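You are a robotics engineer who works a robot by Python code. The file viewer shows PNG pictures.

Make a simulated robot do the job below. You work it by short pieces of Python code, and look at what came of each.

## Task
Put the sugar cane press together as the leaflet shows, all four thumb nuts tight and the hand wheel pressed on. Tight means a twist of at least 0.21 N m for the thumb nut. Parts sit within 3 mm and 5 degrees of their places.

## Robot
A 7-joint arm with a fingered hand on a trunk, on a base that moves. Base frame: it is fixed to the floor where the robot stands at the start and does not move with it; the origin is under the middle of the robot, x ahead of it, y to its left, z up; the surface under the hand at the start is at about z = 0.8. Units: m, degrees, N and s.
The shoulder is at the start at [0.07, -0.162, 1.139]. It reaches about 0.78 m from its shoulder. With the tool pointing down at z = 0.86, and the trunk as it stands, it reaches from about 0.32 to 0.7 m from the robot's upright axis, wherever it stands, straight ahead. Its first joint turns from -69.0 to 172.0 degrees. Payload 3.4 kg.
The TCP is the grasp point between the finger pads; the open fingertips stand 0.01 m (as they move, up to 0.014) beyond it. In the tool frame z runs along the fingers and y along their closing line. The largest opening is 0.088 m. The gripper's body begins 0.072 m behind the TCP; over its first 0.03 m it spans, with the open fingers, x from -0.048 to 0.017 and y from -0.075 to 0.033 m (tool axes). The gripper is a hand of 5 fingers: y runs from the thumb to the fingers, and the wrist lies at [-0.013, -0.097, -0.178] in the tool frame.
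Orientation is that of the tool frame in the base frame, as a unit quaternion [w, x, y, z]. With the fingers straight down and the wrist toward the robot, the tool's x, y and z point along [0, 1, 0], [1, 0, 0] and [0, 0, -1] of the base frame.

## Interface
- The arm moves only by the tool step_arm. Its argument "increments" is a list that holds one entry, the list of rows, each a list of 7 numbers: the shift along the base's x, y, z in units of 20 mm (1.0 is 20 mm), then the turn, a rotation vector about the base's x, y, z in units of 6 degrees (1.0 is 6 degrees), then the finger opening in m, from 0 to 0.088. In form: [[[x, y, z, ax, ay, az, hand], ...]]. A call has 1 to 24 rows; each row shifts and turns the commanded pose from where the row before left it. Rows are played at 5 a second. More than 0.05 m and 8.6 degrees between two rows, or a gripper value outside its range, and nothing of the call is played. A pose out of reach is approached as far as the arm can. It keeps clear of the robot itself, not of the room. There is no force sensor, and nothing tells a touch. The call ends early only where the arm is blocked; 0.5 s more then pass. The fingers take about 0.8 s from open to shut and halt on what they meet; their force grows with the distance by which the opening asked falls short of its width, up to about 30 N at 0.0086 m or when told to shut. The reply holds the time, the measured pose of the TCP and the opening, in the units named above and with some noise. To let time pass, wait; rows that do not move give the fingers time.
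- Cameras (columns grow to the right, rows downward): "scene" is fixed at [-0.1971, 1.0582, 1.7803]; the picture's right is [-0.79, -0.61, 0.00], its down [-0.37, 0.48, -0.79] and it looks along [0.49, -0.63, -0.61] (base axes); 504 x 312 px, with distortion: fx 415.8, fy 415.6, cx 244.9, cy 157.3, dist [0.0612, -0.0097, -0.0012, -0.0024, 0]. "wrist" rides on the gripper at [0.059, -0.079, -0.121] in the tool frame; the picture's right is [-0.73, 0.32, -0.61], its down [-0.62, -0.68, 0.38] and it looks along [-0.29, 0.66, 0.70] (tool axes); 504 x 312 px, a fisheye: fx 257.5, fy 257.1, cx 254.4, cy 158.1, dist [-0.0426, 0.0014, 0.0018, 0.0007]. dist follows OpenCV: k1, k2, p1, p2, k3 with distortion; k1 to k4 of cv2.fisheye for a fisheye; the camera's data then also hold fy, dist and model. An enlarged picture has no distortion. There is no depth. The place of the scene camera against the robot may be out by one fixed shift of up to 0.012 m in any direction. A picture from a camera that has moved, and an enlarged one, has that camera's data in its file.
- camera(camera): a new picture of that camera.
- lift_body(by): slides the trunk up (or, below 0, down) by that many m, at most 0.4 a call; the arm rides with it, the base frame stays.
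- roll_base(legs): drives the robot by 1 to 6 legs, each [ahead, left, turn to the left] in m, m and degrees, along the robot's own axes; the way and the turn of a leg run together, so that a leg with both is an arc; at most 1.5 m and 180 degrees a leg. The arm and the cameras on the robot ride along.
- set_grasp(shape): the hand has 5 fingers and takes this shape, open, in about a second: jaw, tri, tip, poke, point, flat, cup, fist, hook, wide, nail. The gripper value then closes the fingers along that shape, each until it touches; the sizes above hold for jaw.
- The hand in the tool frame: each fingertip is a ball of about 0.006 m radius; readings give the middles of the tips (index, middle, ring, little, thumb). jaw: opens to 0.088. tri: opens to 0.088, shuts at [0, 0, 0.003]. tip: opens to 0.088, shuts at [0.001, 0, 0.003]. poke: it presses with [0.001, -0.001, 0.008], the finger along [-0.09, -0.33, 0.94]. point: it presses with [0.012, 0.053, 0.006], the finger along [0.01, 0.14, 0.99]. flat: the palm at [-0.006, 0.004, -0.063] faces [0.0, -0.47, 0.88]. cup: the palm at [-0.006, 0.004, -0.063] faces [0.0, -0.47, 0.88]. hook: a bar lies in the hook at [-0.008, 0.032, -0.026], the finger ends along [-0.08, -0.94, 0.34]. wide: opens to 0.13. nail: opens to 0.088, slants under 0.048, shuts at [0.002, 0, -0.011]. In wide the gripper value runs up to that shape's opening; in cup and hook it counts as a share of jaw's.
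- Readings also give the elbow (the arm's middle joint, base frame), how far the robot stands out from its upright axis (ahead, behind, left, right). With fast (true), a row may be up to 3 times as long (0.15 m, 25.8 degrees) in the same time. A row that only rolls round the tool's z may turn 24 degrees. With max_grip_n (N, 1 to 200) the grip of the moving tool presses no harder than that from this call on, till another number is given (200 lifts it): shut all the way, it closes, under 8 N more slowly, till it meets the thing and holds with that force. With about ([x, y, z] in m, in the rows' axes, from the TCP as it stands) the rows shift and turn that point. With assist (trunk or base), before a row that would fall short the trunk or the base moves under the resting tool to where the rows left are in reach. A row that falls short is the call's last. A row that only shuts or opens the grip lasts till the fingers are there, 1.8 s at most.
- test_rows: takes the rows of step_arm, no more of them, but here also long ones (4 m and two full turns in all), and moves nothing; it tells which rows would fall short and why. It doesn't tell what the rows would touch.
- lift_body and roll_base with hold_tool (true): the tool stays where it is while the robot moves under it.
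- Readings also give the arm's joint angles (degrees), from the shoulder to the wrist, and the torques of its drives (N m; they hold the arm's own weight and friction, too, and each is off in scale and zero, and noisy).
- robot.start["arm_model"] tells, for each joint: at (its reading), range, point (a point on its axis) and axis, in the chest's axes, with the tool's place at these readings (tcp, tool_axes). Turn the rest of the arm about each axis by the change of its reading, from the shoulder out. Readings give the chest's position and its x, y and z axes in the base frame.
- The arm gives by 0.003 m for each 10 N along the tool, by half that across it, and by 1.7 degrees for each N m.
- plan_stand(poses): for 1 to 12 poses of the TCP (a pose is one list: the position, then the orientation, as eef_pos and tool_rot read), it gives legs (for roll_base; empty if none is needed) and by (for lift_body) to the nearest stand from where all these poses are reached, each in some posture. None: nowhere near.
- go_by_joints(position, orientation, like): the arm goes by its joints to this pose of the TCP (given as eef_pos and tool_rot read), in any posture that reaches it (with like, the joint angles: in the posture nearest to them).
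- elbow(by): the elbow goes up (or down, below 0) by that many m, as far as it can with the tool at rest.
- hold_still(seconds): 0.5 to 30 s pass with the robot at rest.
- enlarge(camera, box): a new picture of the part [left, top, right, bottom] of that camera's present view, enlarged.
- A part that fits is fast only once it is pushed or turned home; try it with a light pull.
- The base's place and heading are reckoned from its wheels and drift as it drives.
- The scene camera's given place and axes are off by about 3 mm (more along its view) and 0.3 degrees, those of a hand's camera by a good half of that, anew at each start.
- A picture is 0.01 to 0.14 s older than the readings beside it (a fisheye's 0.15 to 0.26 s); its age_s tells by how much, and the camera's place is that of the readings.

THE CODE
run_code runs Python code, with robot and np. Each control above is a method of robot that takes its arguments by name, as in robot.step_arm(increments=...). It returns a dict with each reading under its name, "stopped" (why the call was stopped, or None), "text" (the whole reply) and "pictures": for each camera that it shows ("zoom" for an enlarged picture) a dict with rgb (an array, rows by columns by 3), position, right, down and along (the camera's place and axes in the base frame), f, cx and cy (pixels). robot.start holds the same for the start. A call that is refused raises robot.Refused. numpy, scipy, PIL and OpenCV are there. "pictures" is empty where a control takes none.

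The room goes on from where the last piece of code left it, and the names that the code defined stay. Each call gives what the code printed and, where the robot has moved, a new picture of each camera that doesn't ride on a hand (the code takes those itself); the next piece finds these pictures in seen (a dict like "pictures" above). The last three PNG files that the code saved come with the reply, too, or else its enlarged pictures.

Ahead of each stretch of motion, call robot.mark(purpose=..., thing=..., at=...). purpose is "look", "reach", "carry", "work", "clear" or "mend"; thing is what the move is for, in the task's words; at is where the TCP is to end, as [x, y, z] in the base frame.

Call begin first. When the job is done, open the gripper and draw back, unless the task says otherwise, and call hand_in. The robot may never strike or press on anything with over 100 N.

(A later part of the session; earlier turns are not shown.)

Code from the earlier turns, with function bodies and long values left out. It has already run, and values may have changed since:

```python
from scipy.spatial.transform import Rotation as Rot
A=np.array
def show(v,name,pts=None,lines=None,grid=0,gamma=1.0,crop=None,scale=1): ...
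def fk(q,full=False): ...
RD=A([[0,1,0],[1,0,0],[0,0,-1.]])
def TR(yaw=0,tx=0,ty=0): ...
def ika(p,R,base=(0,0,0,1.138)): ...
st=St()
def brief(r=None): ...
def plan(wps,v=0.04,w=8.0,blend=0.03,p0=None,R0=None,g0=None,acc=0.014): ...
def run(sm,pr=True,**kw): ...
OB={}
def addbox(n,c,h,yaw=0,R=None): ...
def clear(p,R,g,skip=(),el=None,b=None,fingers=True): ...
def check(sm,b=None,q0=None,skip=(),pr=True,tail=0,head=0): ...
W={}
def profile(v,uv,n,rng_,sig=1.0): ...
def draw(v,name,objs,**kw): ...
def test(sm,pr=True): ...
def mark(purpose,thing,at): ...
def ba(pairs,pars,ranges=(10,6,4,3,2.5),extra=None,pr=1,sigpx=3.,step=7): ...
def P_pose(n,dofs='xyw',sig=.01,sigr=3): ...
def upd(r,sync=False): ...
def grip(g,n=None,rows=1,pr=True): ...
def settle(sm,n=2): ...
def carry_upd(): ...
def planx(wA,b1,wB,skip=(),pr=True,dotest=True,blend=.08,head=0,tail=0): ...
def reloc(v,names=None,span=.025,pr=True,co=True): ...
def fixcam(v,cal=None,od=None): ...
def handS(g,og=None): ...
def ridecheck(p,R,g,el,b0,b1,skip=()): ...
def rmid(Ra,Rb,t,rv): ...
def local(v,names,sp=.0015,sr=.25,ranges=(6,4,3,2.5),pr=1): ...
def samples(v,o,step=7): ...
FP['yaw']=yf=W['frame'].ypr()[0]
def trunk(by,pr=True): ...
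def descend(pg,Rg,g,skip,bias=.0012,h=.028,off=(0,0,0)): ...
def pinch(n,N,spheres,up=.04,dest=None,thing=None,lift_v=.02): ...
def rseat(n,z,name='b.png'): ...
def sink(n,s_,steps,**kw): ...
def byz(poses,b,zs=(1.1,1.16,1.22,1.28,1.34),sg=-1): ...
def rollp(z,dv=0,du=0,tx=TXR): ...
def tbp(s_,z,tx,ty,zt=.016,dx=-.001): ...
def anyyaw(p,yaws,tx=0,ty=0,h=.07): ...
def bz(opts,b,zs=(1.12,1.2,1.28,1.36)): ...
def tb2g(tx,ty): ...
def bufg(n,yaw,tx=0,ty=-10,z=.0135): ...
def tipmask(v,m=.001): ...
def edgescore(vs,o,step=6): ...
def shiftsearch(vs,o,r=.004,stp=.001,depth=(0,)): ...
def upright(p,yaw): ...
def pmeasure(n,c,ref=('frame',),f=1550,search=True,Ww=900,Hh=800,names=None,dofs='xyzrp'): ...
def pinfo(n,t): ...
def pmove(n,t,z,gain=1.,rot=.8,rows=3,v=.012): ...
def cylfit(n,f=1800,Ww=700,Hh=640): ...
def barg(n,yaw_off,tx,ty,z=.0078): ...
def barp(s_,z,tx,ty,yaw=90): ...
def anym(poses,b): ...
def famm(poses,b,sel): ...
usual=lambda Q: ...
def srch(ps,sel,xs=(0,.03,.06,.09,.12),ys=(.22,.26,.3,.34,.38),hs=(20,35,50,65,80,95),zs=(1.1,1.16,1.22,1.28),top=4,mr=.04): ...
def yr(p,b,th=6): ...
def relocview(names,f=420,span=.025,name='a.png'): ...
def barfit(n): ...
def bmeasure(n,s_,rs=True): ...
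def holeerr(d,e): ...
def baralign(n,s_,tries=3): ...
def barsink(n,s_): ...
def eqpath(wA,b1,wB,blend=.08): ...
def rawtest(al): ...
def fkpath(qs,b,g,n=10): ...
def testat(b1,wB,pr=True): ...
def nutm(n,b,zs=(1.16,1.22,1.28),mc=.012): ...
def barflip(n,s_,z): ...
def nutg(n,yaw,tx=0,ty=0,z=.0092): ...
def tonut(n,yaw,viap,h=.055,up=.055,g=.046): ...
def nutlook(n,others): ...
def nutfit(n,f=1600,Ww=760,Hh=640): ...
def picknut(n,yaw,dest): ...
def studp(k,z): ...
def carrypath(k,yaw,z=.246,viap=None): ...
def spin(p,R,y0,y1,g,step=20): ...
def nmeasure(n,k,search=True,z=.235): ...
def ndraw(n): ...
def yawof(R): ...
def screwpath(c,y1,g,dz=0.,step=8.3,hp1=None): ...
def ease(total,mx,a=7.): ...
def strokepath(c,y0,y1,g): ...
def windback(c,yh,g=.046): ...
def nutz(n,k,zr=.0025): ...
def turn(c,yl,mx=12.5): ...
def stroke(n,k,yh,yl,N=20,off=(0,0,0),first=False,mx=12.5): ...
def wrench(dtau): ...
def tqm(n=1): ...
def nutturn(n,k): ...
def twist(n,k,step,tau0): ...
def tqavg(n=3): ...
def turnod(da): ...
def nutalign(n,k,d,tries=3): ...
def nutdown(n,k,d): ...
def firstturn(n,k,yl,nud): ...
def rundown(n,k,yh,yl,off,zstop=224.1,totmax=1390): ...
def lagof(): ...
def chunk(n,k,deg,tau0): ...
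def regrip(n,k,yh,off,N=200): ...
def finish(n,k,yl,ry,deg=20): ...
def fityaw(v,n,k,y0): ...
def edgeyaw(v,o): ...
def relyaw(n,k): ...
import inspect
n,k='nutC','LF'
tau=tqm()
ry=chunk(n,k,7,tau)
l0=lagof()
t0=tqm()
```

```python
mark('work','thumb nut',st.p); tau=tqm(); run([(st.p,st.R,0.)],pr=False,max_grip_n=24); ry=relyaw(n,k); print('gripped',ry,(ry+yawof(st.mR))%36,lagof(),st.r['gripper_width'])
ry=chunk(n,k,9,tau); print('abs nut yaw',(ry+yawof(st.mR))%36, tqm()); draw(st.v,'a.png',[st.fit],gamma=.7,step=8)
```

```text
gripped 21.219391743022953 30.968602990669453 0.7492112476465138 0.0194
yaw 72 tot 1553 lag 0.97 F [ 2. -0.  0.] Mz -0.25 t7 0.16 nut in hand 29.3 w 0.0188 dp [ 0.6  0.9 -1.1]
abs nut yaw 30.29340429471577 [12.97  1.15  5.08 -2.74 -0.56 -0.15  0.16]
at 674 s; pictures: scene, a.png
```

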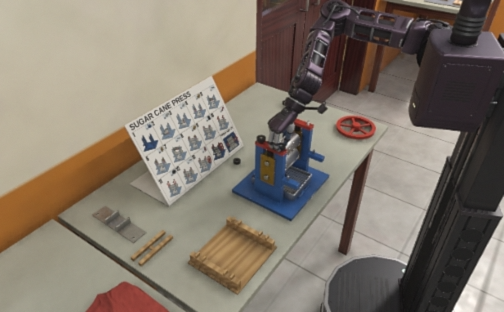

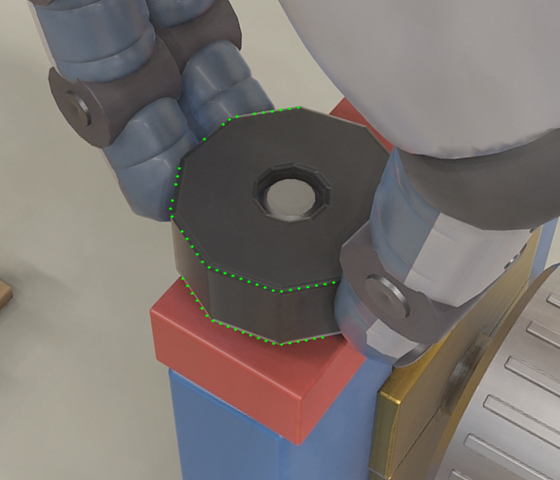

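```python
ry=chunk(n,k,7,tau); print('abs nut yaw',(ry+yawof(st.mR))%36, tqm()); draw(st.v,'a.png',[st.fit],gamma=.7,step=8)
```

```text
yaw 65 tot 1560 lag 0.76 F [-1. -0.  1.] Mz -0.31 t7 0.23 nut in hand 0.4 w 0.0187 dp [0.4 0.7 0.2]
abs nut yaw 30.1755643557254 [13.03 -0.14  5.32 -1.71 -0.27  0.15  0.23]
at 675 s; pictures: scene, a.png
```

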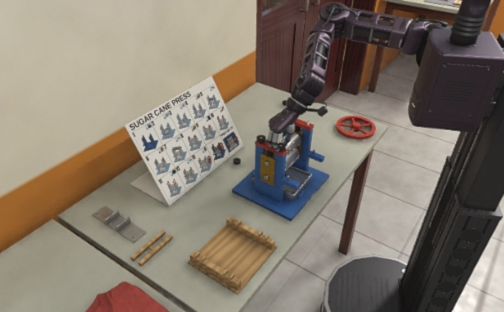

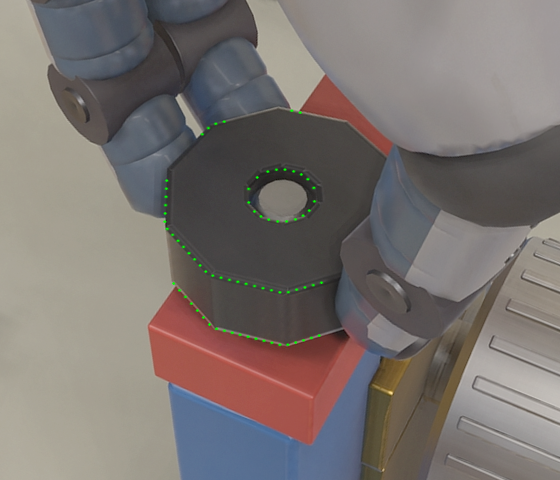

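```python
l0=lagof(); t0=tqm(); mark('clear','thumb nut',st.p+[0,0,.055]); grip(.046,pr=False); print('lag',l0,'->',lagof(), wrench(tqm()-t0))
print(nutz(n,k))
n='nutD'
for yaw in range(-40,181,10):
    pg,Rg=nutg(n,yaw); Q,m,E=ika(pg,Rg,st.base); ok=usual(Q) if len(m) else []
    c=clear(pg,Rg,.046,(n,'table')); c2=clear(pg+[0,0,.055],Rg,.046,(n,'table'))
    print(yaw,'hand',np.round(c[0],3),c[1:],np.round(c2[0],3),'famm',[round(float(famm([(pg,Rg)],st.base[:3]+(z,),usual))) for z in (1.1,1.16,1.22,1.29)])
print('RB range',[(z,yr(studp('RB',.2355),st.base[:3]+(z,))) for z in (1.16,1.22,1.29,1.36,1.42)])
print('RF range',[(z,yr(studp('RF',.2355),st.base[:3]+(z,))) for z in (1.16,1.22,1.29,1.36,1.42)])
```

```text
lag 0.7601871219552834 -> 0.5176653108300684 (array([-0.9916, -0.7116, -0.7251]), array([ 0.2972, -0.1556,  0.0815]))
(np.float64(223.12579889060956), np.float64(28.063986061980533))
-40 hand 0.007 ('leaflet', 4) 0.028 famm [-16, -1, -1, -1]
-30 hand 0.005 ('leaflet', 4) 0.026 famm [-9, -11, -1, -1]
-20 hand 0.004 ('leaflet', 4) 0.03 famm [-12, -10, -1, -1]
-10 hand 0.004 ('leaflet', 4) 0.031 famm [-6, -5, -13, -1]
0 hand 0.004 ('leaflet', 4) 0.032 famm [-2, 0, -11, -1]
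10 hand 0.004 ('leaflet', 9) 0.028 famm [3, 5, -7, -1]
20 hand 0.004 ('leaflet', 9) 0.024 famm [13, 11, -3, -1]
30 hand 0.005 ('leaflet', 9) 0.028 famm [26, 18, 1, -1]
40 hand 0.006 ('leaflet', 9) 0.034 famm [35, 22, 5, -1]
50 hand 0.008 ('leaflet', 9) 0.036 famm [35, 24, 6, -1]
60 hand 0.009 ('leaflet', 17) 0.032 famm [29, 19, 4, -1]
70 hand 0.008 ('leaflet', 17) 0.034 famm [22, 12, -1, -1]
80 hand 0.009 ('leaflet', 17) 0.037 famm [13, 4, -1, -1]
90 hand 0.011 ('leaflet', 17) 0.038 famm [4, -1, -1, -1]
100 hand 0.014 ('leaflet', 17) 0.041 famm [-1, -1, -1, -1]
110 hand 0.018 ('leaflet', 17) 0.045 famm [-1, -1, -1, -1]
120 hand 0.02 ('leaflet', 20) 0.047 famm [-1, -1, -1, -1]
130 hand 0.016 ('leaflet', 20) 0.043 famm [-1, -1, -1, -1]
140 hand 0.01 ('leaflet', 36) 0.038 famm [-1, -1, -1, -1]
150 hand 0.003 ('leaflet', 36) 0.031 famm [-1, -1, -1, -1]
160 hand -0.002 ('leaflet', 36) 0.026 famm [-1, -1, -1, -1]
170 hand -0.004 ('leaflet', 36) 0.023 famm [-1, -1, -1, -1]
180 hand -0.004 ('leaflet', 36) 0.023 famm [-1, -1, -1, -1]
RB range [(1.16, (-40, 150)), (1.22, (-40, 160)), (1.29, (-20, 170)), (1.36, (-10, 170)), (1.42, (-30, 170))]
RF range [(1.16, (60, 170)), (1.22, (60, 180)), (1.29, (50, 190)), (1.36, (20, 190)), (1.42, (20, 190))]
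at 676 s; pictures: scene, 2744_zoom.png
```

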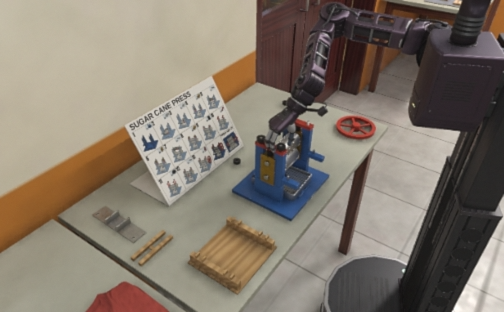

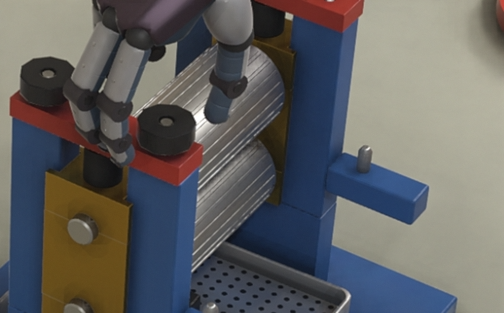

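```python
n,k='nutC','LF'; o=W[n]; mark('work','thumb nut',st.p)
run([(st.p,TR(61),.046),(st.p,TR(57),.046),(st.p,TR(57),0.)],pr=False,max_grip_n=200); tau=tqm(); ry=relyaw(n,k); print('gripped',ry,(ry+yawof(st.mR))%36,lagof(),st.r['gripper_width'],tau)
for i in range(3):
    ry=chunk(n,k,5,tau); print('  abs nut yaw %.1f'%((ry+yawof(st.mR))%36), tqm())
    if st.r['gripper_width']<.014: break
draw(st.v,'a.png',[st.fit],gamma=.7,step=8)
```

```text
gripped 9.981006546252445 31.49852740391634 0.5175208576638965 0.0173 [12.42 -0.52  5.78 -1.44 -0.41  0.29  0.16]
yaw 52 tot 1565 lag 0.84 F [ 2. -3.  1.] Mz -0.02 t7 0.23 nut in hand 14.9 w 0.0149 dp [0.6 0.4 0.7]
  abs nut yaw 31.8 [12.87  1.39  5.6  -1.92 -0.72 -0.1   0.23]
yaw 47 tot 1570 lag 0.69 F [-2.  2. -2.] Mz -0.10 t7 0.27 nut in hand 16.3 w 0.0139 dp [ 3.4 -0.1 -1.4]
  abs nut yaw 27.9 [11.2  -1.8   5.81 -0.74 -0.3   0.76  0.27]
at 681 s; pictures: scene, a.png
```

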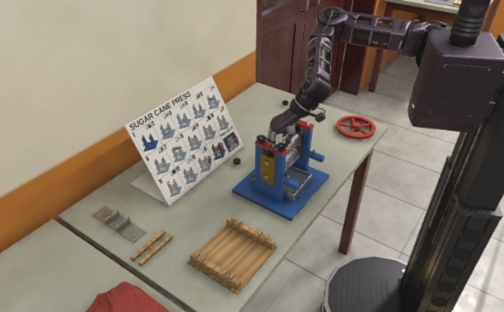

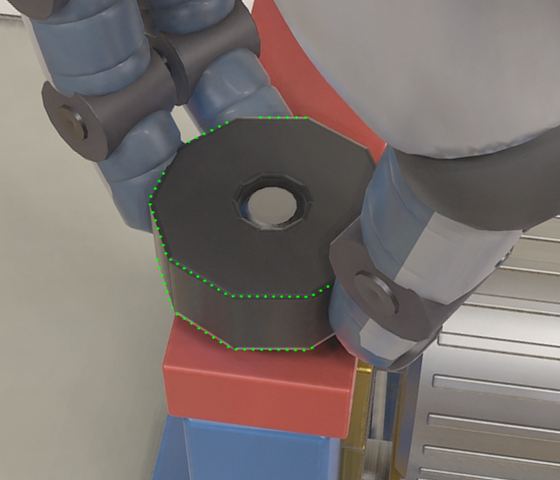

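```python
def mzw(dtau,q=None):
    "twist about the upright from the three wrist drives, free of forces at the TCP"
    p,R,ax,pt=fk(st.q if q is None else q,True); Jf=np.cross(ax,p-pt)[4:]; Jm=ax[4:]
    u=np.linalg.svd(Jf.T)[2][-1]; s=np.linalg.svd(Jf.T)[1]; m=u@Jm
    return float(u@A(dtau)[4:]/m[2]),(u/m[2]).round(2),(m/m[2]).round(2),s.round(3)
upd(robot.hold_still(seconds=.5)); t0=tqm(); l0=lagof(); print(t0,l0,st.r['gripper_width'])
grip(.046,pr=False); upd(robot.hold_still(seconds=.5)); t1=tqm(); print(t1,lagof(),((st.mp-st.p)*1000).round(1))
print(mzw(t0-t1),wrench(t0-t1)); print(mzw(A([11.2,-1.8,5.81,-0.74,-0.3,0.76,0.27])-t1)[0])
print('nut abs',(relyaw(n,k)+yawof(st.mR))%36); draw(st.v,'a.png',[st.fit],gamma=.7,step=8)
```

```text
[11.62 -1.38  5.87 -0.32 -0.21  0.82  0.33] 0.6217417868001576 0.0139
[12.21  0.08  5.26 -1.02 -0.45  0.18  0.16] 0.5346968703004507 [ 2.2  0.9 -0.8]
(-0.095933490031479, array([-0.07,  0.17, -1.09]), array([-0.48, -0.26,  1.  ]), array([0.205, 0.173, 0.   ])) (array([-2.4653,  2.3159, -0.5378]), array([-0.0712,  0.0924, -0.0787]))
-0.033854813140566785
nut abs 29.22931140744349
at 683 s; pictures: scene, a.png
```

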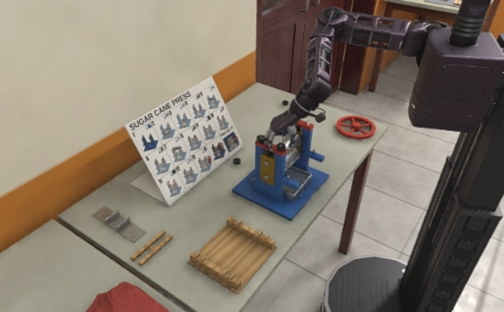

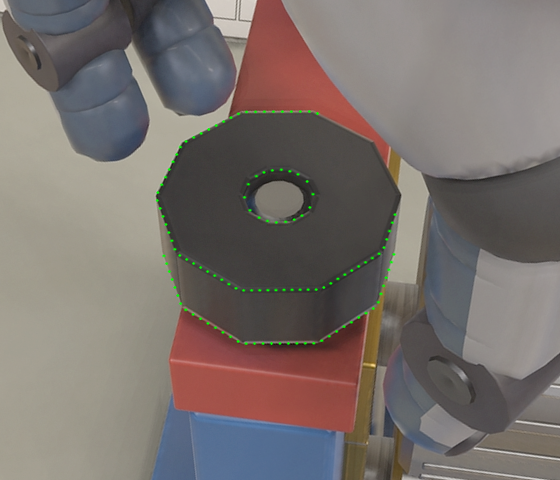

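```python
print('case A',mzw(A([0,0,0,0,-.34,-.61,.08]),A([100,18,-120,103,64,-32,47.]))[:3])
def tipsT():
    T=A(st.r['fingertips']); return ((T[[0,1,4]]-st.mp)@st.mR*1000).round(1).tolist()
def tw(deg,tau,pic=True):
    y0=yawof(st.R); y0=y0+360 if y0<-100 else y0
    run(settle([(st.p,TR(y0-deg),0.)],1),pr=False); d=tqm()-tau; f,m=wrench(d); l=lagof(); T=tipsT(); ry=relyaw(n,k) if pic else 0
    print('yaw %.0f lag %.2f Mz %.2f wrist-only %.2f'%(y0-deg,l,m[2],mzw(d)[0]),'F',f.round(0),'in hand %.1f abs %.1f'%(ry,(ry+yawof(st.mR))%36),'w',st.r['gripper_width'],T)
mark('work','thumb nut',st.p); c=st.p.copy()
run([(c,TR(53),.046),(c,TR(59),.046),(c,TR(59),.046),(c,TR(59),0.)],pr=False,max_grip_n=21); tau=tqm(); print(lagof(),tau,tipsT(),st.r['gripper_width'],((st.mp-st.p)*1000).round(1))
for i in range(4):
    tw(5,tau)
    if st.r['gripper_width']<.0145: break
draw(st.v,'a.png',[st.fit],gamma=.7,step=8)
```

```text
case A (-0.23955896411995814, array([ 0.12,  0.17, -1.22]), array([-0.25, -0.47,  1.  ]))
0.35247227853136565 [12.61 -0.79  6.48 -1.21 -0.63  0.32  0.25] [[207.8, -317.6, 1031.1], [219.7, -327.2, 1031.7], [197.3, -350.3, 1033.6]] 0.018 [ 1.6  0.2 -0.9]
yaw 54 lag 0.69 Mz 0.33 wrist-only 0.03 F [ 3. -2.  1.] in hand 10.4 abs 29.1 w 0.018 [[176.8, -333.7, 1030.4], [189.4, -343.6, 1031.6], [165.9, -366.1, 1031.7]]
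yaw 49 lag 0.64 Mz -0.04 wrist-only -0.07 F [1. 1. 0.] in hand 14.0 abs 27.7 w 0.0176 [[140.5, -349.0, 1031.7], [152.1, -360.0, 1033.0], [128.5, -381.5, 1033.6]]
yaw 44 lag 0.65 Mz 0.08 wrist-only -0.16 F [ 1. -3.  1.] in hand 16.1 abs 24.8 w 0.0176 [[111.9, -356.2, 1032.0], [122.6, -368.1, 1033.3], [97.2, -387.5, 1034.0]]
yaw 39 lag 0.85 Mz -0.09 wrist-only -0.22 F [ 1. -2.  3.] in hand 13.8 abs 17.7 w 0.0175 [[84.2, -367.4, 1031.7], [93.5, -378.4, 1032.3], [64.9, -396.2, 1033.7]]
at 690 s; pictures: scene, a.png
```

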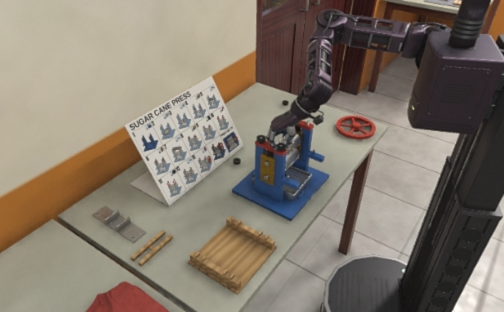

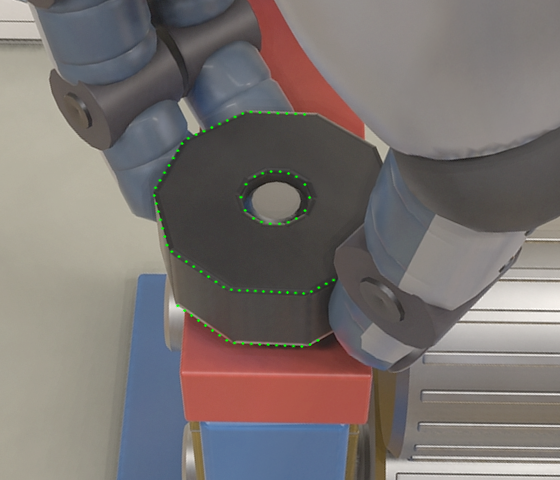

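```python
def tipsT(): return (A(st.r['fingertips'])[[0,1,4]]*1000).round(1).tolist()
print(tipsT(), test(spin(st.p,st.R,39,5,0.,step=8)))
for i in range(3):
    tw(6,tau)
    if st.r['gripper_width']<.0145: break
print(tqm())
draw(st.v,'a.png',[st.fit],gamma=.7,step=8)
```

```text
test(5 rows): every row is in reach
[[7.7, 15.0, 3.9], [-6.7, 15.1, 3.4], [-2.1, -18.2, 2.0]] True
yaw 33 lag 0.93 Mz -0.14 wrist-only -0.33 F [ 1. -2.  3.] in hand 13.1 abs 11.0 w 0.0174 [[7.7, 15.0, 3.9], [-6.7, 15.1, 3.4], [-1.0, -17.6, 2.1]]
yaw 27 lag 0.88 Mz -0.44 wrist-only -0.42 F [1. 2. 3.] in hand 12.7 abs 4.6 w 0.0174 [[7.7, 15.0, 3.9], [-6.7, 15.1, 3.4], [-1.0, -17.6, 2.1]]
yaw 21 lag 0.99 Mz -0.41 wrist-only -0.40 F [2. 2. 2.] in hand 13.8 abs 35.8 w 0.0174 [[7.7, 15.0, 3.9], [-6.7, 15.1, 3.4], [-1.0, -17.6, 2.1]]
[14.17 -0.08  6.89 -2.63 -0.81  0.11  0.62]
at 692 s; pictures: scene, a.png
```

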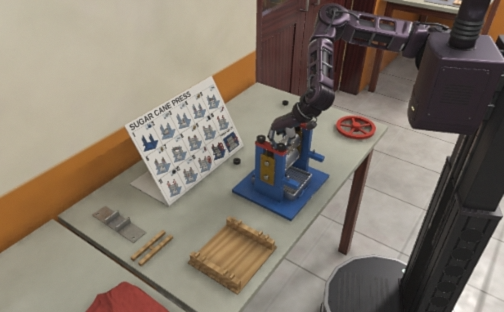

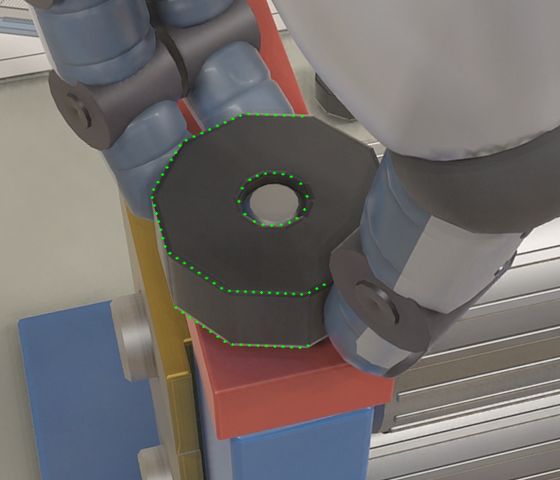

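```python
l0=lagof(); t0=tqm(); mark('clear','thumb nut',st.p+[0,0,.055]); grip(.046,pr=False); d=t0-tqm(); print('lag',l0,'->',lagof(), wrench(d), mzw(d)[0], tqm())
print(nutz(n,k),st.tot,st.q.round())
```

```text
lag 0.9920879620088385 -> 0.44600841470506225 (array([-0.636 ,  2.233 ,  5.6385]), array([-0.0132,  0.2487, -0.3425])) -0.4000273780445513 [11.68  0.01  4.82 -1.9  -0.48 -0.08  0.19]
(np.float64(223.09564313628684), np.float64(4.053085845883615)) 1570.0206298657254 [ 101.    4. -117.  105.   57.  -75.  115.]
at 694 s; pictures: scene, 2837_zoom.png
```

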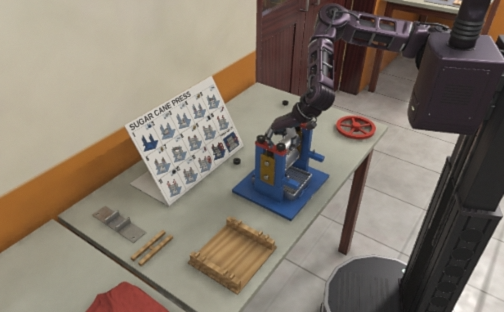

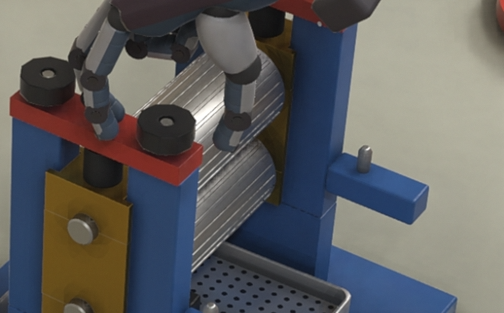

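```python
n='nutD'; b0=st.base
for zt in(1.15,1.17,1.19):
  for yaw in(45,55,65):
    pg,Rg=nutg(n,yaw); b1=b0[:3]+(zt,); dz=b0[3]-zt; ph=pg+[0,0,.06+dz]
    wA=[(st.p+[0,0,.055],None,.046),(A([.48,.14,1.11]),rmid(st.R,Rg,.6,[0,0,0]),.046),(ph,Rg,.046)]
    print(zt,yaw,end=' '); planx(wA,b1,[(pg,Rg,.046)],skip=(n,'table'),dotest=False,head=2,blend=.05)
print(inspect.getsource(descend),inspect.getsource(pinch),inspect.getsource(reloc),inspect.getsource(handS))
```

```text
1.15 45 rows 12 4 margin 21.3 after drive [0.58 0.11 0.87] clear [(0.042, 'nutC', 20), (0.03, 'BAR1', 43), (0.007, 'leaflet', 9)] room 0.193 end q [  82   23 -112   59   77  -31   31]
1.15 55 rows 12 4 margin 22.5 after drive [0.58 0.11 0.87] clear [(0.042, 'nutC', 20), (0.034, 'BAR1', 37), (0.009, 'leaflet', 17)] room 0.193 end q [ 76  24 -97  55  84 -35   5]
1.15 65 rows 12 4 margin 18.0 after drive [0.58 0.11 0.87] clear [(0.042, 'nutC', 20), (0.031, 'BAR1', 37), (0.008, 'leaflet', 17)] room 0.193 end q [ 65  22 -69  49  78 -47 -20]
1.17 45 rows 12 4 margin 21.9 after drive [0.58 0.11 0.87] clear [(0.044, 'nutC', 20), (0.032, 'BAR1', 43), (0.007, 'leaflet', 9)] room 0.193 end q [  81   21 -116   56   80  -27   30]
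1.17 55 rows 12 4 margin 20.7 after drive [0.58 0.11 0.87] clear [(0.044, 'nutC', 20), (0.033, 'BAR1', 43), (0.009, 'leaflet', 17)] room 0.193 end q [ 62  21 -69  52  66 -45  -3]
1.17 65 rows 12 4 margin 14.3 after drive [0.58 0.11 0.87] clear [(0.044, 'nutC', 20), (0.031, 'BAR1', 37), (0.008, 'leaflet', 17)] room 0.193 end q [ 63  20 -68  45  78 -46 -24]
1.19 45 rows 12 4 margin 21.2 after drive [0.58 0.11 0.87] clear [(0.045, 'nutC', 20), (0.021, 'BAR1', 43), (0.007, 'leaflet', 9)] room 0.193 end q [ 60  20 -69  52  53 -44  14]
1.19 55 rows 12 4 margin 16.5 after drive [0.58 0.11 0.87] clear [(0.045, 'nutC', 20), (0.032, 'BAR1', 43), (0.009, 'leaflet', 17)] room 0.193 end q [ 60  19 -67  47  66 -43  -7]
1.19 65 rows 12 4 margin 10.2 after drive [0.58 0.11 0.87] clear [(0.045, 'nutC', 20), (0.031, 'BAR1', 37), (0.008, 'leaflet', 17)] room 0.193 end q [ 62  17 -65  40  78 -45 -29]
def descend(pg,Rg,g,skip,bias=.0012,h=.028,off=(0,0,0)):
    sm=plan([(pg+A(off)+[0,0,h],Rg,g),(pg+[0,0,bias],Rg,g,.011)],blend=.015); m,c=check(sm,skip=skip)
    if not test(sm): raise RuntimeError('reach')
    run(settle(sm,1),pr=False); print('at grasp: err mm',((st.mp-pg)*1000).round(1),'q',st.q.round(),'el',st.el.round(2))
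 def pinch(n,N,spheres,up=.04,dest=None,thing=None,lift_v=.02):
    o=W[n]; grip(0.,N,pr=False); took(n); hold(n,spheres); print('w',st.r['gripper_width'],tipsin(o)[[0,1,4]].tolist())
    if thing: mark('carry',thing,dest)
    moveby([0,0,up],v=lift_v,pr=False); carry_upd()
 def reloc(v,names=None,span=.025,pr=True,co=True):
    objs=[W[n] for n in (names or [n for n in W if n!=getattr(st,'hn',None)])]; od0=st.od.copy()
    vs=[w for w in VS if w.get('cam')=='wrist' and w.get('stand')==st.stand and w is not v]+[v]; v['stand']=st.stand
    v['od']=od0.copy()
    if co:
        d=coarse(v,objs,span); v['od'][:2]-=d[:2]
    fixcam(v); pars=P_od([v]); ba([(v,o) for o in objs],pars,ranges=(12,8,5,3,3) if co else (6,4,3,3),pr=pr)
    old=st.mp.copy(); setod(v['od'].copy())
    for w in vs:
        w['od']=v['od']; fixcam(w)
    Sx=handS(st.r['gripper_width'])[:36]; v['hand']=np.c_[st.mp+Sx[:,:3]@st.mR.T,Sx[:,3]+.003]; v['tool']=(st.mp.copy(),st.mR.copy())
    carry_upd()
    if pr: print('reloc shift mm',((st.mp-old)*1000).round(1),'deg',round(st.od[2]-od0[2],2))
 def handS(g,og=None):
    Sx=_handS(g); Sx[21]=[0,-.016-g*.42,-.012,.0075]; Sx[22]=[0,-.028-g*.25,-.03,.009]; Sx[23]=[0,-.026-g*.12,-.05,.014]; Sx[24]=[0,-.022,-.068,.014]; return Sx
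at 694 s; pictures: none, as the robot has not moved
```

```python
n='nutD'; yaw=55; pg,Rg=nutg(n,yaw); b1=b0[:3]+(1.16,); dz=b0[3]-1.16; ph=pg+[-.008,0,.06+dz]
wA=[(st.p+[0,0,.055],None,.046),(A([.48,.14,1.11]),rmid(st.R,Rg,.6,[0,0,0]),.046),(ph,Rg,.046)]
m,c,al=planx(wA,b1,[(pg,Rg,.046)],skip=(n,'table'),dotest=False,head=2,blend=.05)
sm=plan(wA,blend=.05,v=.045); assert test(sm) and testat if False else test(sm)
mark('reach','thumb nut',pg); run(sm); print(st.el.round(3),ridecheck(st.p,st.R,st.g,st.el,st.base,b1,(n,'table')))
print(testat(b1,[(pg,Rg,.046)]))
```

```text
rows 12 4 margin 22.6 after drive [0.58 0.11 0.87] clear [(0.042, 'nutC', 20), (0.028, 'BAR1', 37), (0.009, 'leaflet', 17)] room 0.193 end q [ 63  22 -70  54  66 -46  -1]
test(11 rows): every row is in reach
t 697.3 p [0.5777 0.1079 0.9964] dp [ 1.   0.1 -1.6] dr [ 0.1 -0.2  0.5] w 0.0461 q [  88   25 -114   64   92  -30   12] el [ 0.41 -0.17  1.27] base [-0.047 -0.091 25.368  1.292] 
[ 0.396 -0.176  1.275] ((0.03018200459378429, 'BAR1', 37, np.float64(0.193)), np.float64(0.192))
4 every row is in reach
True
at 697 s; pictures: scene
```

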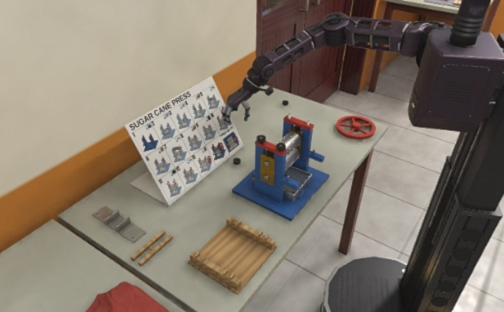

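```python
trunk(1.16-st.base[3]); upd(robot.hold_still(seconds=.5)); brief()
o=W[n]; v=nutlook(n,[]); 
c,h,Rr=OB['leaflet']; ed=[c+Rr@(h*A([sx,sy,-1])) for sx,sy in((-1,-1),(-1,1))]; print(np.round(ed,4))
pts=[ed[0]+(ed[1]-ed[0])*t for t in np.linspace(0,.6,60)]
draw(v,'a.png',[o],gamma=.7,step=8); show(v,'b.png',pts=A(pts),gamma=.8)
```

```text
trunk -0.13190000000000013 got [   0.55    1.23 -130.46] [-0.07  0.07  0.01] t 699.5 w 0.0461 
t 700.0 p [0.5782 0.1094 0.8654] dp [ 1.5  1.6 -0.7] dr [-0.  -0.1  0.6] w 0.0461 q [  89   25 -116   64   94  -29   12] el [ 0.41 -0.17  1.14] base [-0.046 -0.091 25.368  1.16 ] 
shifted [0. 0. 0.] 5.0
ba n 128 median |r| 0.26 px inl 0.91
p=[0.5843 0.1063 0.8013] ypr=[18.88  0.    0.  ] [-0.3 -0.4  0. ]
[[0.6263 0.0029 0.8045]
 [0.6143 0.4227 0.8045]]
at 700 s; pictures: scene, a.png, b.png
```

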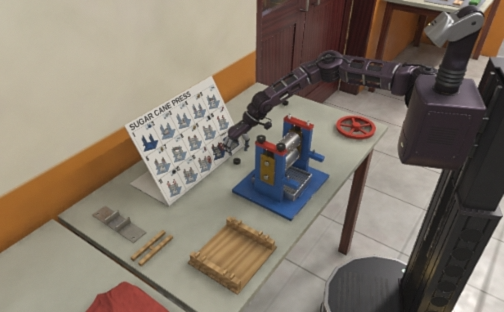

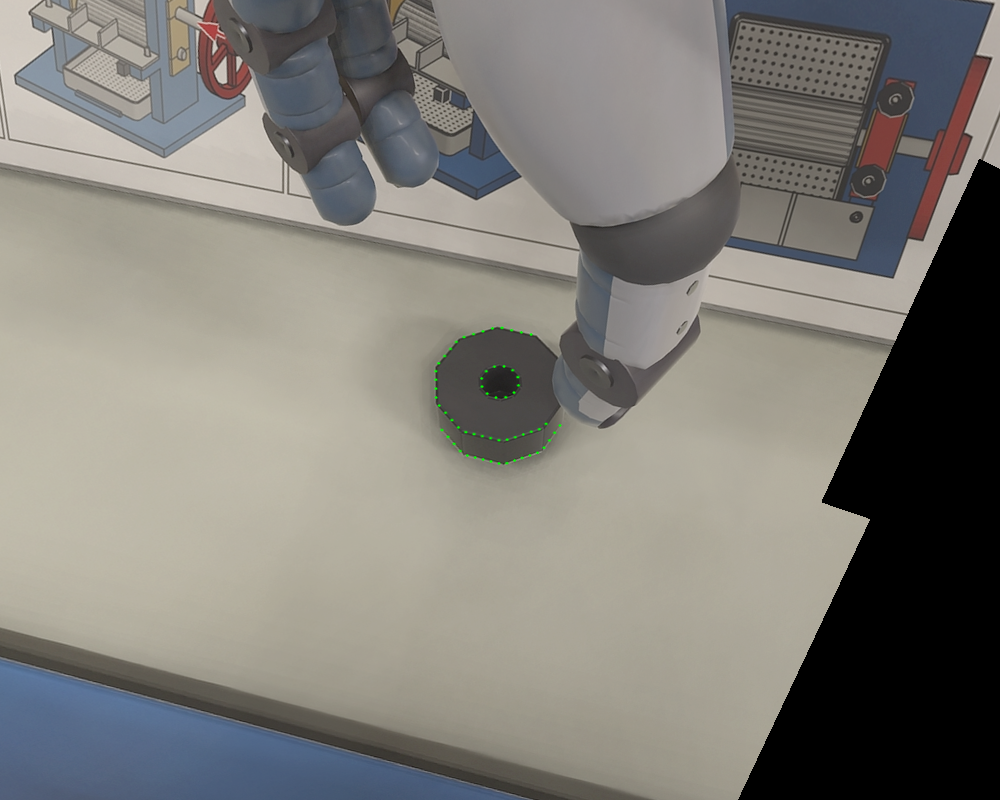

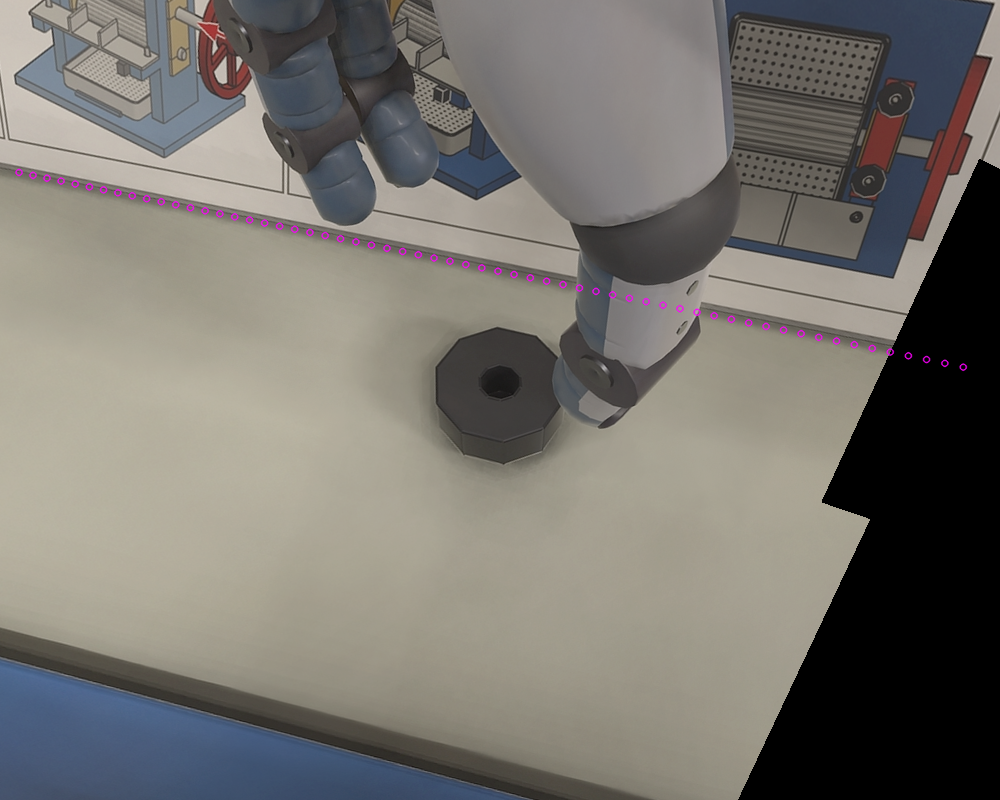

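```python
k='RB'; picknut(n,yaw,studp(k,.25)); print(o, st.hp*1000, Rot.from_matrix(st.hR@RD).as_euler('zyx',degrees=True).round(1))
for zt in (1.16,1.22,1.29): print(zt,[ (y,round(float(famm([(studp('RB',.2355),TR(y))],st.base[:3]+(zt,),usual)))) for y in (-40,-30,-20,0,60,120,140,150,160,170)])
```

```text
rows 5 margin 22.8 end q [ 64  22 -70  54  66 -46  -1] clear [(0.01, 'leaflet', 17, 4), (0.013, 'leaflet', 17, 3), (0.018, 'leaflet', 17, 2)]
test(5 rows): every row is in reach
at grasp: err mm [ 1.7  2.5 -1.2] q [  80.   21. -112.   52.   97.  -27.    2.] el [ 0.39 -0.16  1.1 ]
in hand [-0.4667 -3.9848 11.031 ] [-180.    -0.2  126.7]
w 0.0177 [[9.7, 16.3, 7.2], [18.6, 5.9, 7.5], [-12.4, -8.4, 7.5]]
shifted [-1. -1.  0.] 4.8
turned (np.float64(0.0),)
ba n 179 median |r| 0.58 px inl 0.78
in hand [-1.1351 -2.5766 10.587 ] [178.2  -0.2 127.8]
p=[0.5838 0.1052 0.8321] ypr=[17.74 -0.03 -1.75] w 0.0174 [[6.9, 17.1, 7.5], [17.0, 5.7, 7.2], [-14.6, -9.6, 7.1]]
p=[0.5838 0.1052 0.8321] ypr=[17.74 -0.03 -1.75] [-1.1351 -2.5766 10.587 ] [37.8 -1.3  1.2]
1.16 [(-40, 6), (-30, 7), (-20, 9), (0, 12), (60, 23), (120, 23), (140, 12), (150, 7), (160, 2), (170, -1)]
1.22 [(-40, 6), (-30, 7), (-20, 9), (0, 11), (60, 22), (120, 27), (140, 18), (150, 12), (160, 7), (170, 2)]
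1.29 [(-40, 6), (-30, 6), (-20, 8), (0, 11), (60, 24), (120, 31), (140, 22), (150, 17), (160, 11), (170, 7)]
at 705 s; pictures: scene, a.png
```

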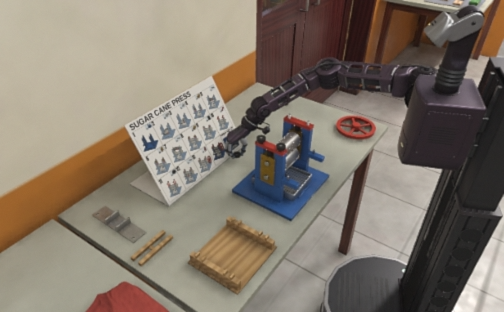

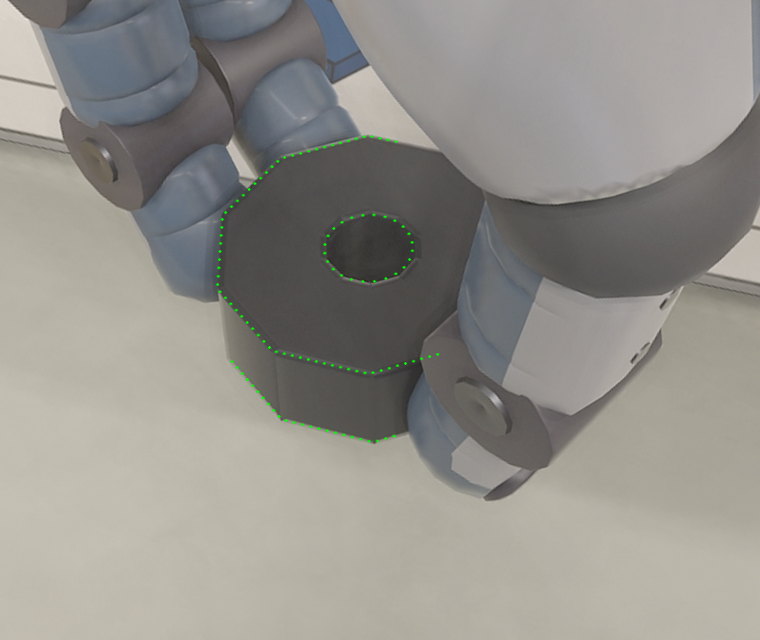

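```python
viap=A([.52,.07,1.075])
for y0,y1 in((150,-30),(145,-25),(140,-20),(130,-10)):
    sm,pt,Rt=carrypath(k,y0,z=.2445,viap=viap); al=sm+spin(pt,Rt,y0,y1,0.,step=8)
    print(y0,y1,end=' '); m,c=check(al,skip=(n,'stud'+k),head=1); t=rawtest(al[:len(sm)][::2]+spin(pt,Rt,y0,y1,0.,step=20)); print('   ',t[:200])
```

```text
150 -30 rows 42 margin -3.8 end q None clear [(0.02, 'BAR1', 39, 18), (0.02, 'BAR1', 39, 19), (0.02, 'BAR1', 39, 20)]
    every row is in reach
145 -25 rows 40 margin 1.3 end q [ 141   14 -138  116   96  -72  133] clear [(0.02, 'BAR1', 39, 17), (0.02, 'BAR1', 39, 18), (0.02, 'BAR1', 39, 19)]
    every row is in reach
140 -20 rows 38 margin 3.5 end q [ 141   15 -138  118   93  -69  131] clear [(0.02, 'BAR1', 39, 17), (0.02, 'BAR1', 39, 18), (0.02, 'BAR1', 39, 19)]
    every row is in reach
130 -10 rows 34 margin 9.3 end q [ 140   21 -135  121   86  -69  125] clear [(0.02, 'BAR1', 39, 15), (0.02, 'BAR1', 39, 16), (0.02, 'BAR1', 39, 17)]
    every row is in reach
at 705 s; pictures: scene
```

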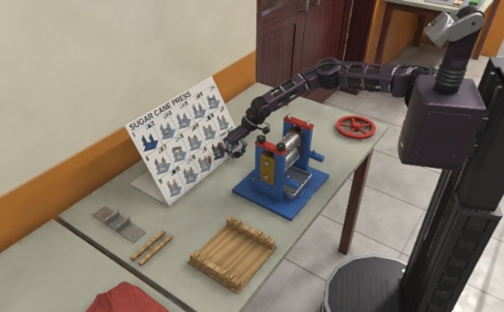

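```python
b1=st.base[:3]+(1.30,); print(ridecheck(st.p,st.R,0.,st.el,st.base,b1,(n,'table')))
trunk(1.30-st.base[3]); carry_upd()
viap=A([.52,.07,1.075])
def carry2(k,yaw,z=.2445,viap=None):
    pt,Rt=upright(studp(k,z),yaw)
    return plan([(viap,rmid(st.R,Rt,.6,[0,0,0]),0.),(pt+[0,0,.035],Rt,0.),(pt,Rt,0.,.015)],v=.042,blend=.05,acc=.011),pt,Rt
for y0,y1 in((170,-20),(165,-15),(160,-10)):
    sm,pt,Rt=carry2(k,y0,viap=viap); al=sm+spin(pt,Rt,y0,y1,0.,step=8)
    print(y0,y1,end=' '); m,c=check(al,skip=(n,'stud'+k),head=1); t=rawtest(al[:len(sm)][::2]+spin(pt,Rt,y0,y1,0.,step=20)); print('   ',t[:200])
```

```text
((0.08401117233850877, 'studRB', 37, np.float64(0.191)), np.float64(0.191))
trunk 0.1402000000000001 got [  1.11   0.34 139.41] [-0.07 -0.03 -0.01] t 707.3 w 0.0173 
170 -20 rows 44 margin 1.6 end q [ 117   15 -138  118   70  -73  149] clear [(0.02, 'BAR1', 39, 19), (0.02, 'BAR1', 39, 20), (0.02, 'BAR1', 39, 21)]
    every row is in reach
165 -15 rows 42 margin 3.3 end q [ 117   16 -139  120   66  -72  147] clear [(0.02, 'BAR1', 39, 18), (0.02, 'BAR1', 39, 19), (0.02, 'BAR1', 39, 20)]
    every row is in reach
160 -10 rows 41 margin 5.8 end q [ 118   18 -140  121   62  -70  144] clear [(0.02, 'BAR1', 39, 18), (0.02, 'BAR1', 39, 19), (0.02, 'BAR1', 39, 20)]
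    every row is in reach
at 707 s; pictures: scene
```

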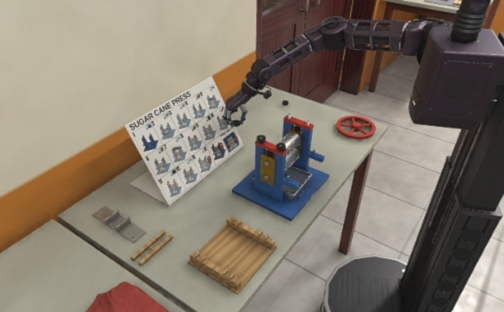

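```python
yh,yl=160,-10
sm,pt,Rt=carry2(k,yh,viap=viap); assert test(sm); mark('carry','thumb nut',pt); run(settle(sm,3)); d,a=nmeasure(n,k); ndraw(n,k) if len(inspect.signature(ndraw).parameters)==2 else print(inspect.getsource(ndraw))
```

```text
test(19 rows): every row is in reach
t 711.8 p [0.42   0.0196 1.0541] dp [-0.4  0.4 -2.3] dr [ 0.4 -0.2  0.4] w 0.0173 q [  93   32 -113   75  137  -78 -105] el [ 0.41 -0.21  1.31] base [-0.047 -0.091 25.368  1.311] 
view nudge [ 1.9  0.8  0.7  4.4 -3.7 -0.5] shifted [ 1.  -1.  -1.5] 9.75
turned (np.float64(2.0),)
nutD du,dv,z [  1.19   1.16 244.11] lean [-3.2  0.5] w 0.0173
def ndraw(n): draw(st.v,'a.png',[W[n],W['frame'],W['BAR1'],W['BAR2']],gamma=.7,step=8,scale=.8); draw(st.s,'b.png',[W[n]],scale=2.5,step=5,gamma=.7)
at 712 s; pictures: scene, 2893_zoom.png, 2894_zoom.png, 2896_zoom.png
```

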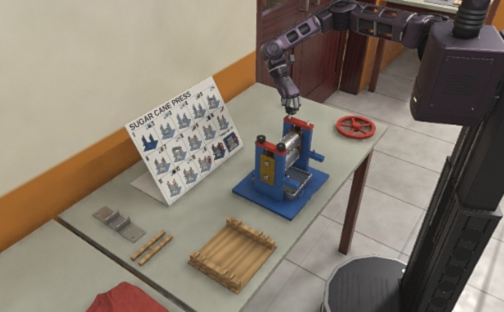

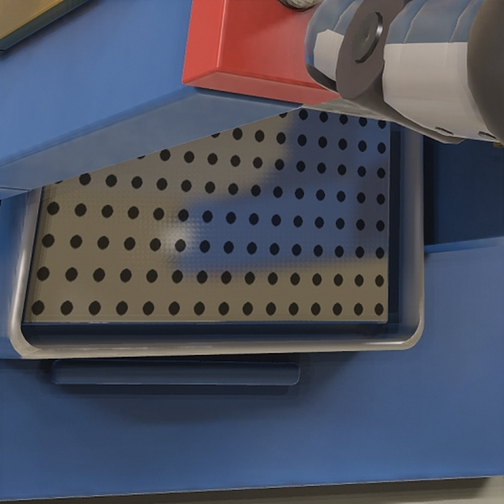

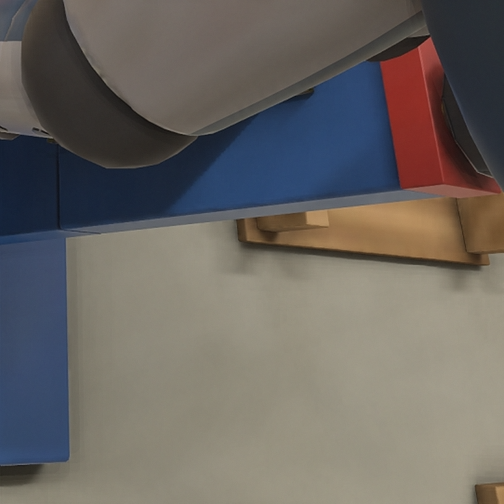

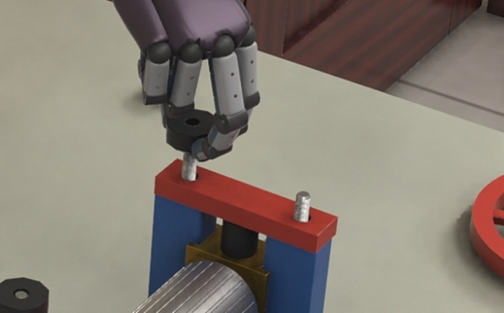

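```python
ndraw(n)
```

```text
at 712 s; pictures: a.png, b.png
```

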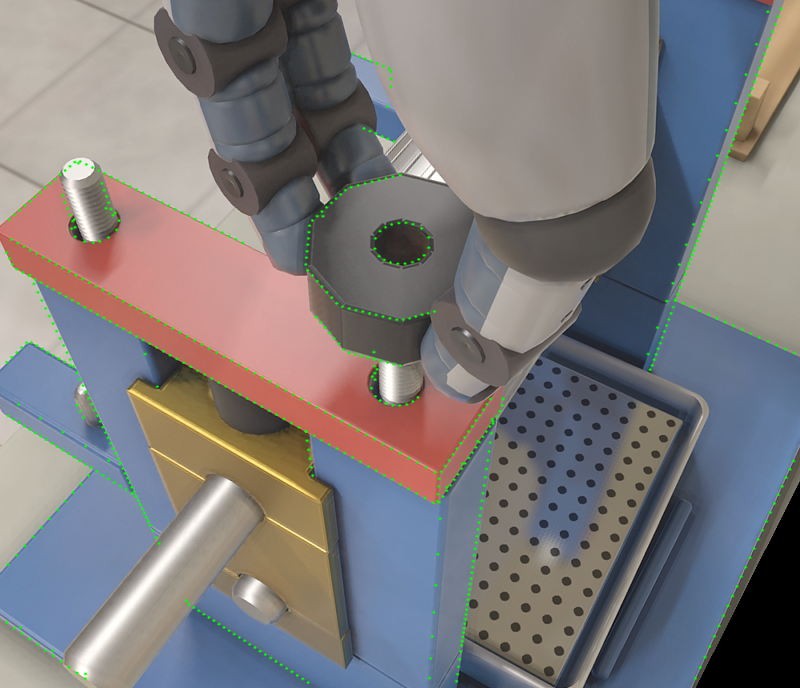

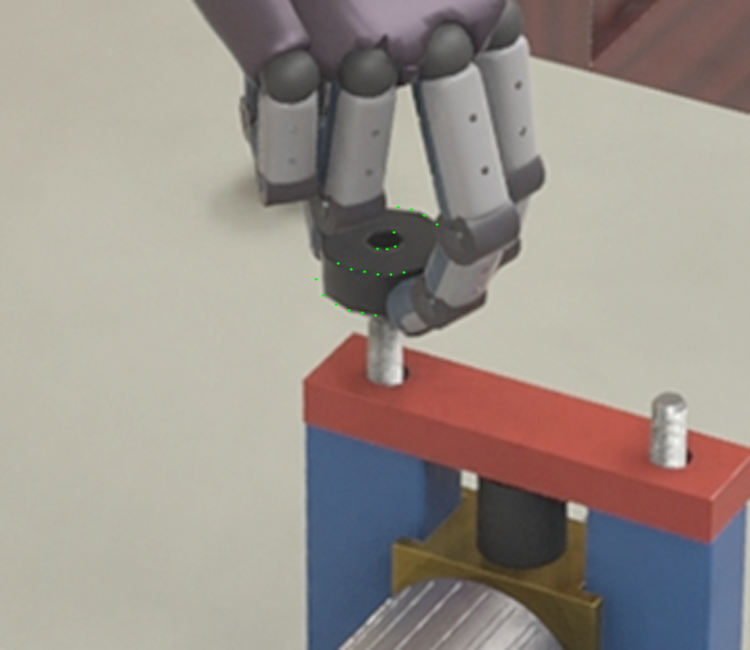

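```python
ok,d=nutalign(n,k,d); print(ok,d); ndraw(n)
```

```text
view nudge [ 0.5 -1.5 -1.9 -4.5  0.3  1.9] shifted [-1.  1.  0.] 9.77
turned (np.float64(0.0),)
nutD du,dv,z [ -1.33  -0.51 241.13] lean [0.7 1.4] w 0.0171
view nudge [ 0.8 -1.3 -1.6 -6.   1.   1.5] shifted [1. 0. 0.] 9.81
turned (np.float64(-2.0),)
nutD du,dv,z [ -0.15  -0.28 240.3 ] lean [1.3 1.7] w 0.0171
True [ -0.1546  -0.2803 240.2954]
at 714 s; pictures: scene, a.png, b.png
```

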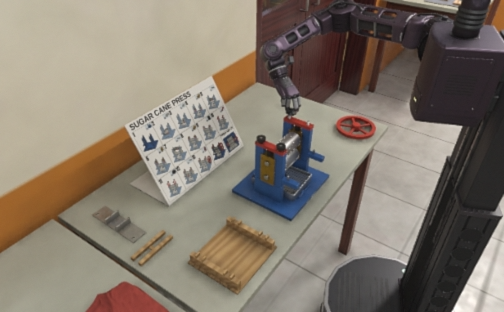

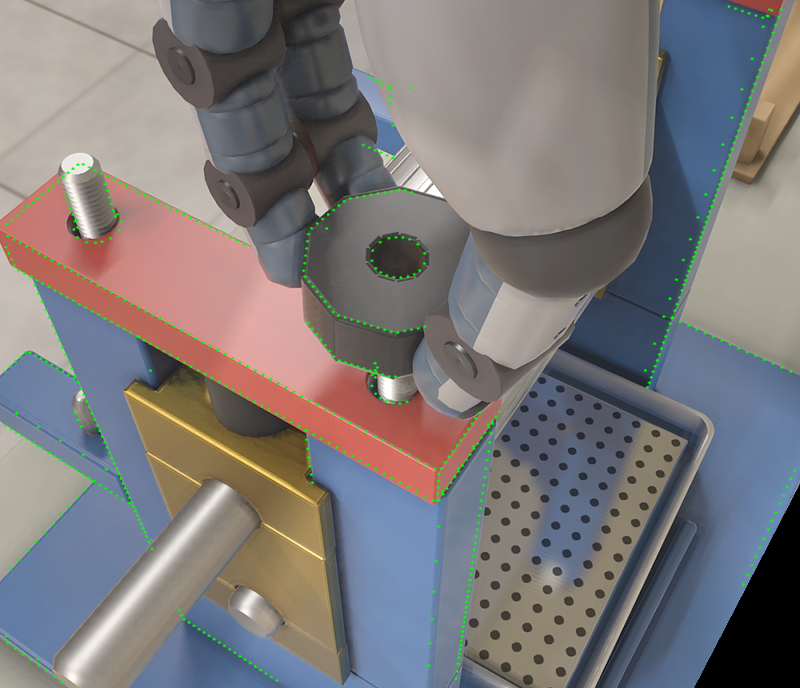

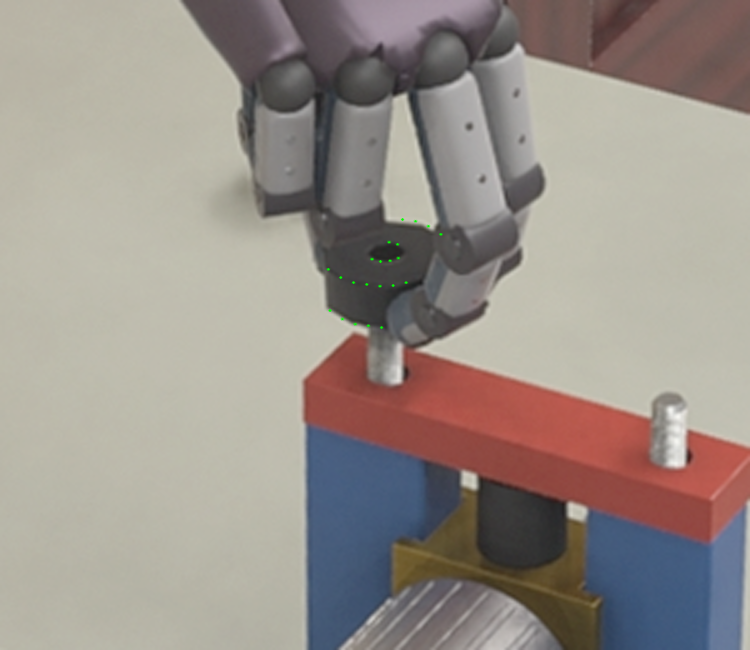

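```python
def vscore(v,names):
    s=[]
    for m_ in names:
        idx,ts,uv,n_=samples(v,W[m_],6)
        if len(idx): s+=list(np.minimum(profile(v,uv,n_,1)[1].max(1),8))
    return np.mean(s)
def local2(v,names,pr=1,r=.002):
    res=[]; v.setdefault('nudge',np.zeros(6))
    for d in [np.zeros(3)]+[s_*r*e for e in np.eye(3) for s_ in(-1,1)]:
        v['nudge'][:]=np.r_[d,0,0,0]; fixcam(v); local(v,names,pr=0,ranges=(20,12,6,4,3) if not d.any() else (10,6,4,3)); res.append((vscore(v,names),v['nudge'].copy()))
    res.sort(key=lambda a:-a[0]); v['nudge'][:]=res[0][1]; fixcam(v)
    if pr: print([(round(a,2),(b[:3]*1000).round(1).tolist()) for a,b in res[:pr]])
v=st.v; print(vscore(v,['frame','BAR1'])); local2(v,['frame','BAR1'],pr=7)
s=st.s; shiftsearch([v,s],o,r=.002,stp=.001,depth=(-.0015,0,.0015)); ba([(v,o),(s,o),(s,o),(s,o)],P_pose(n,'xyzrpw',.002,3),ranges=(8,5,3,2.5),step=5,pr=0); pinfo(n,studp(k,0)); ndraw(n)
```

```text
6.34935
[(np.float32(7.1), [1.1, 1.1, 0.8]), (np.float32(7.09), [1.1, 1.1, 0.8]), (np.float32(7.03), [1.0, -0.2, 1.3]), (np.float32(7.02), [1.0, -0.2, 1.3]), (np.float32(6.35), [0.8, -1.3, -1.6]), (np.float32(6.16), [-0.7, 0.8, 1.7]), (np.float32(6.02), [0.7, -0.1, -1.9])]
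shifted [0. 0. 0.] 9.81
nutD du,dv,z [ -0.06  -0.05 240.11] lean [1.4 1.7] w 0.0171
at 714 s; pictures: a.png, b.png
```

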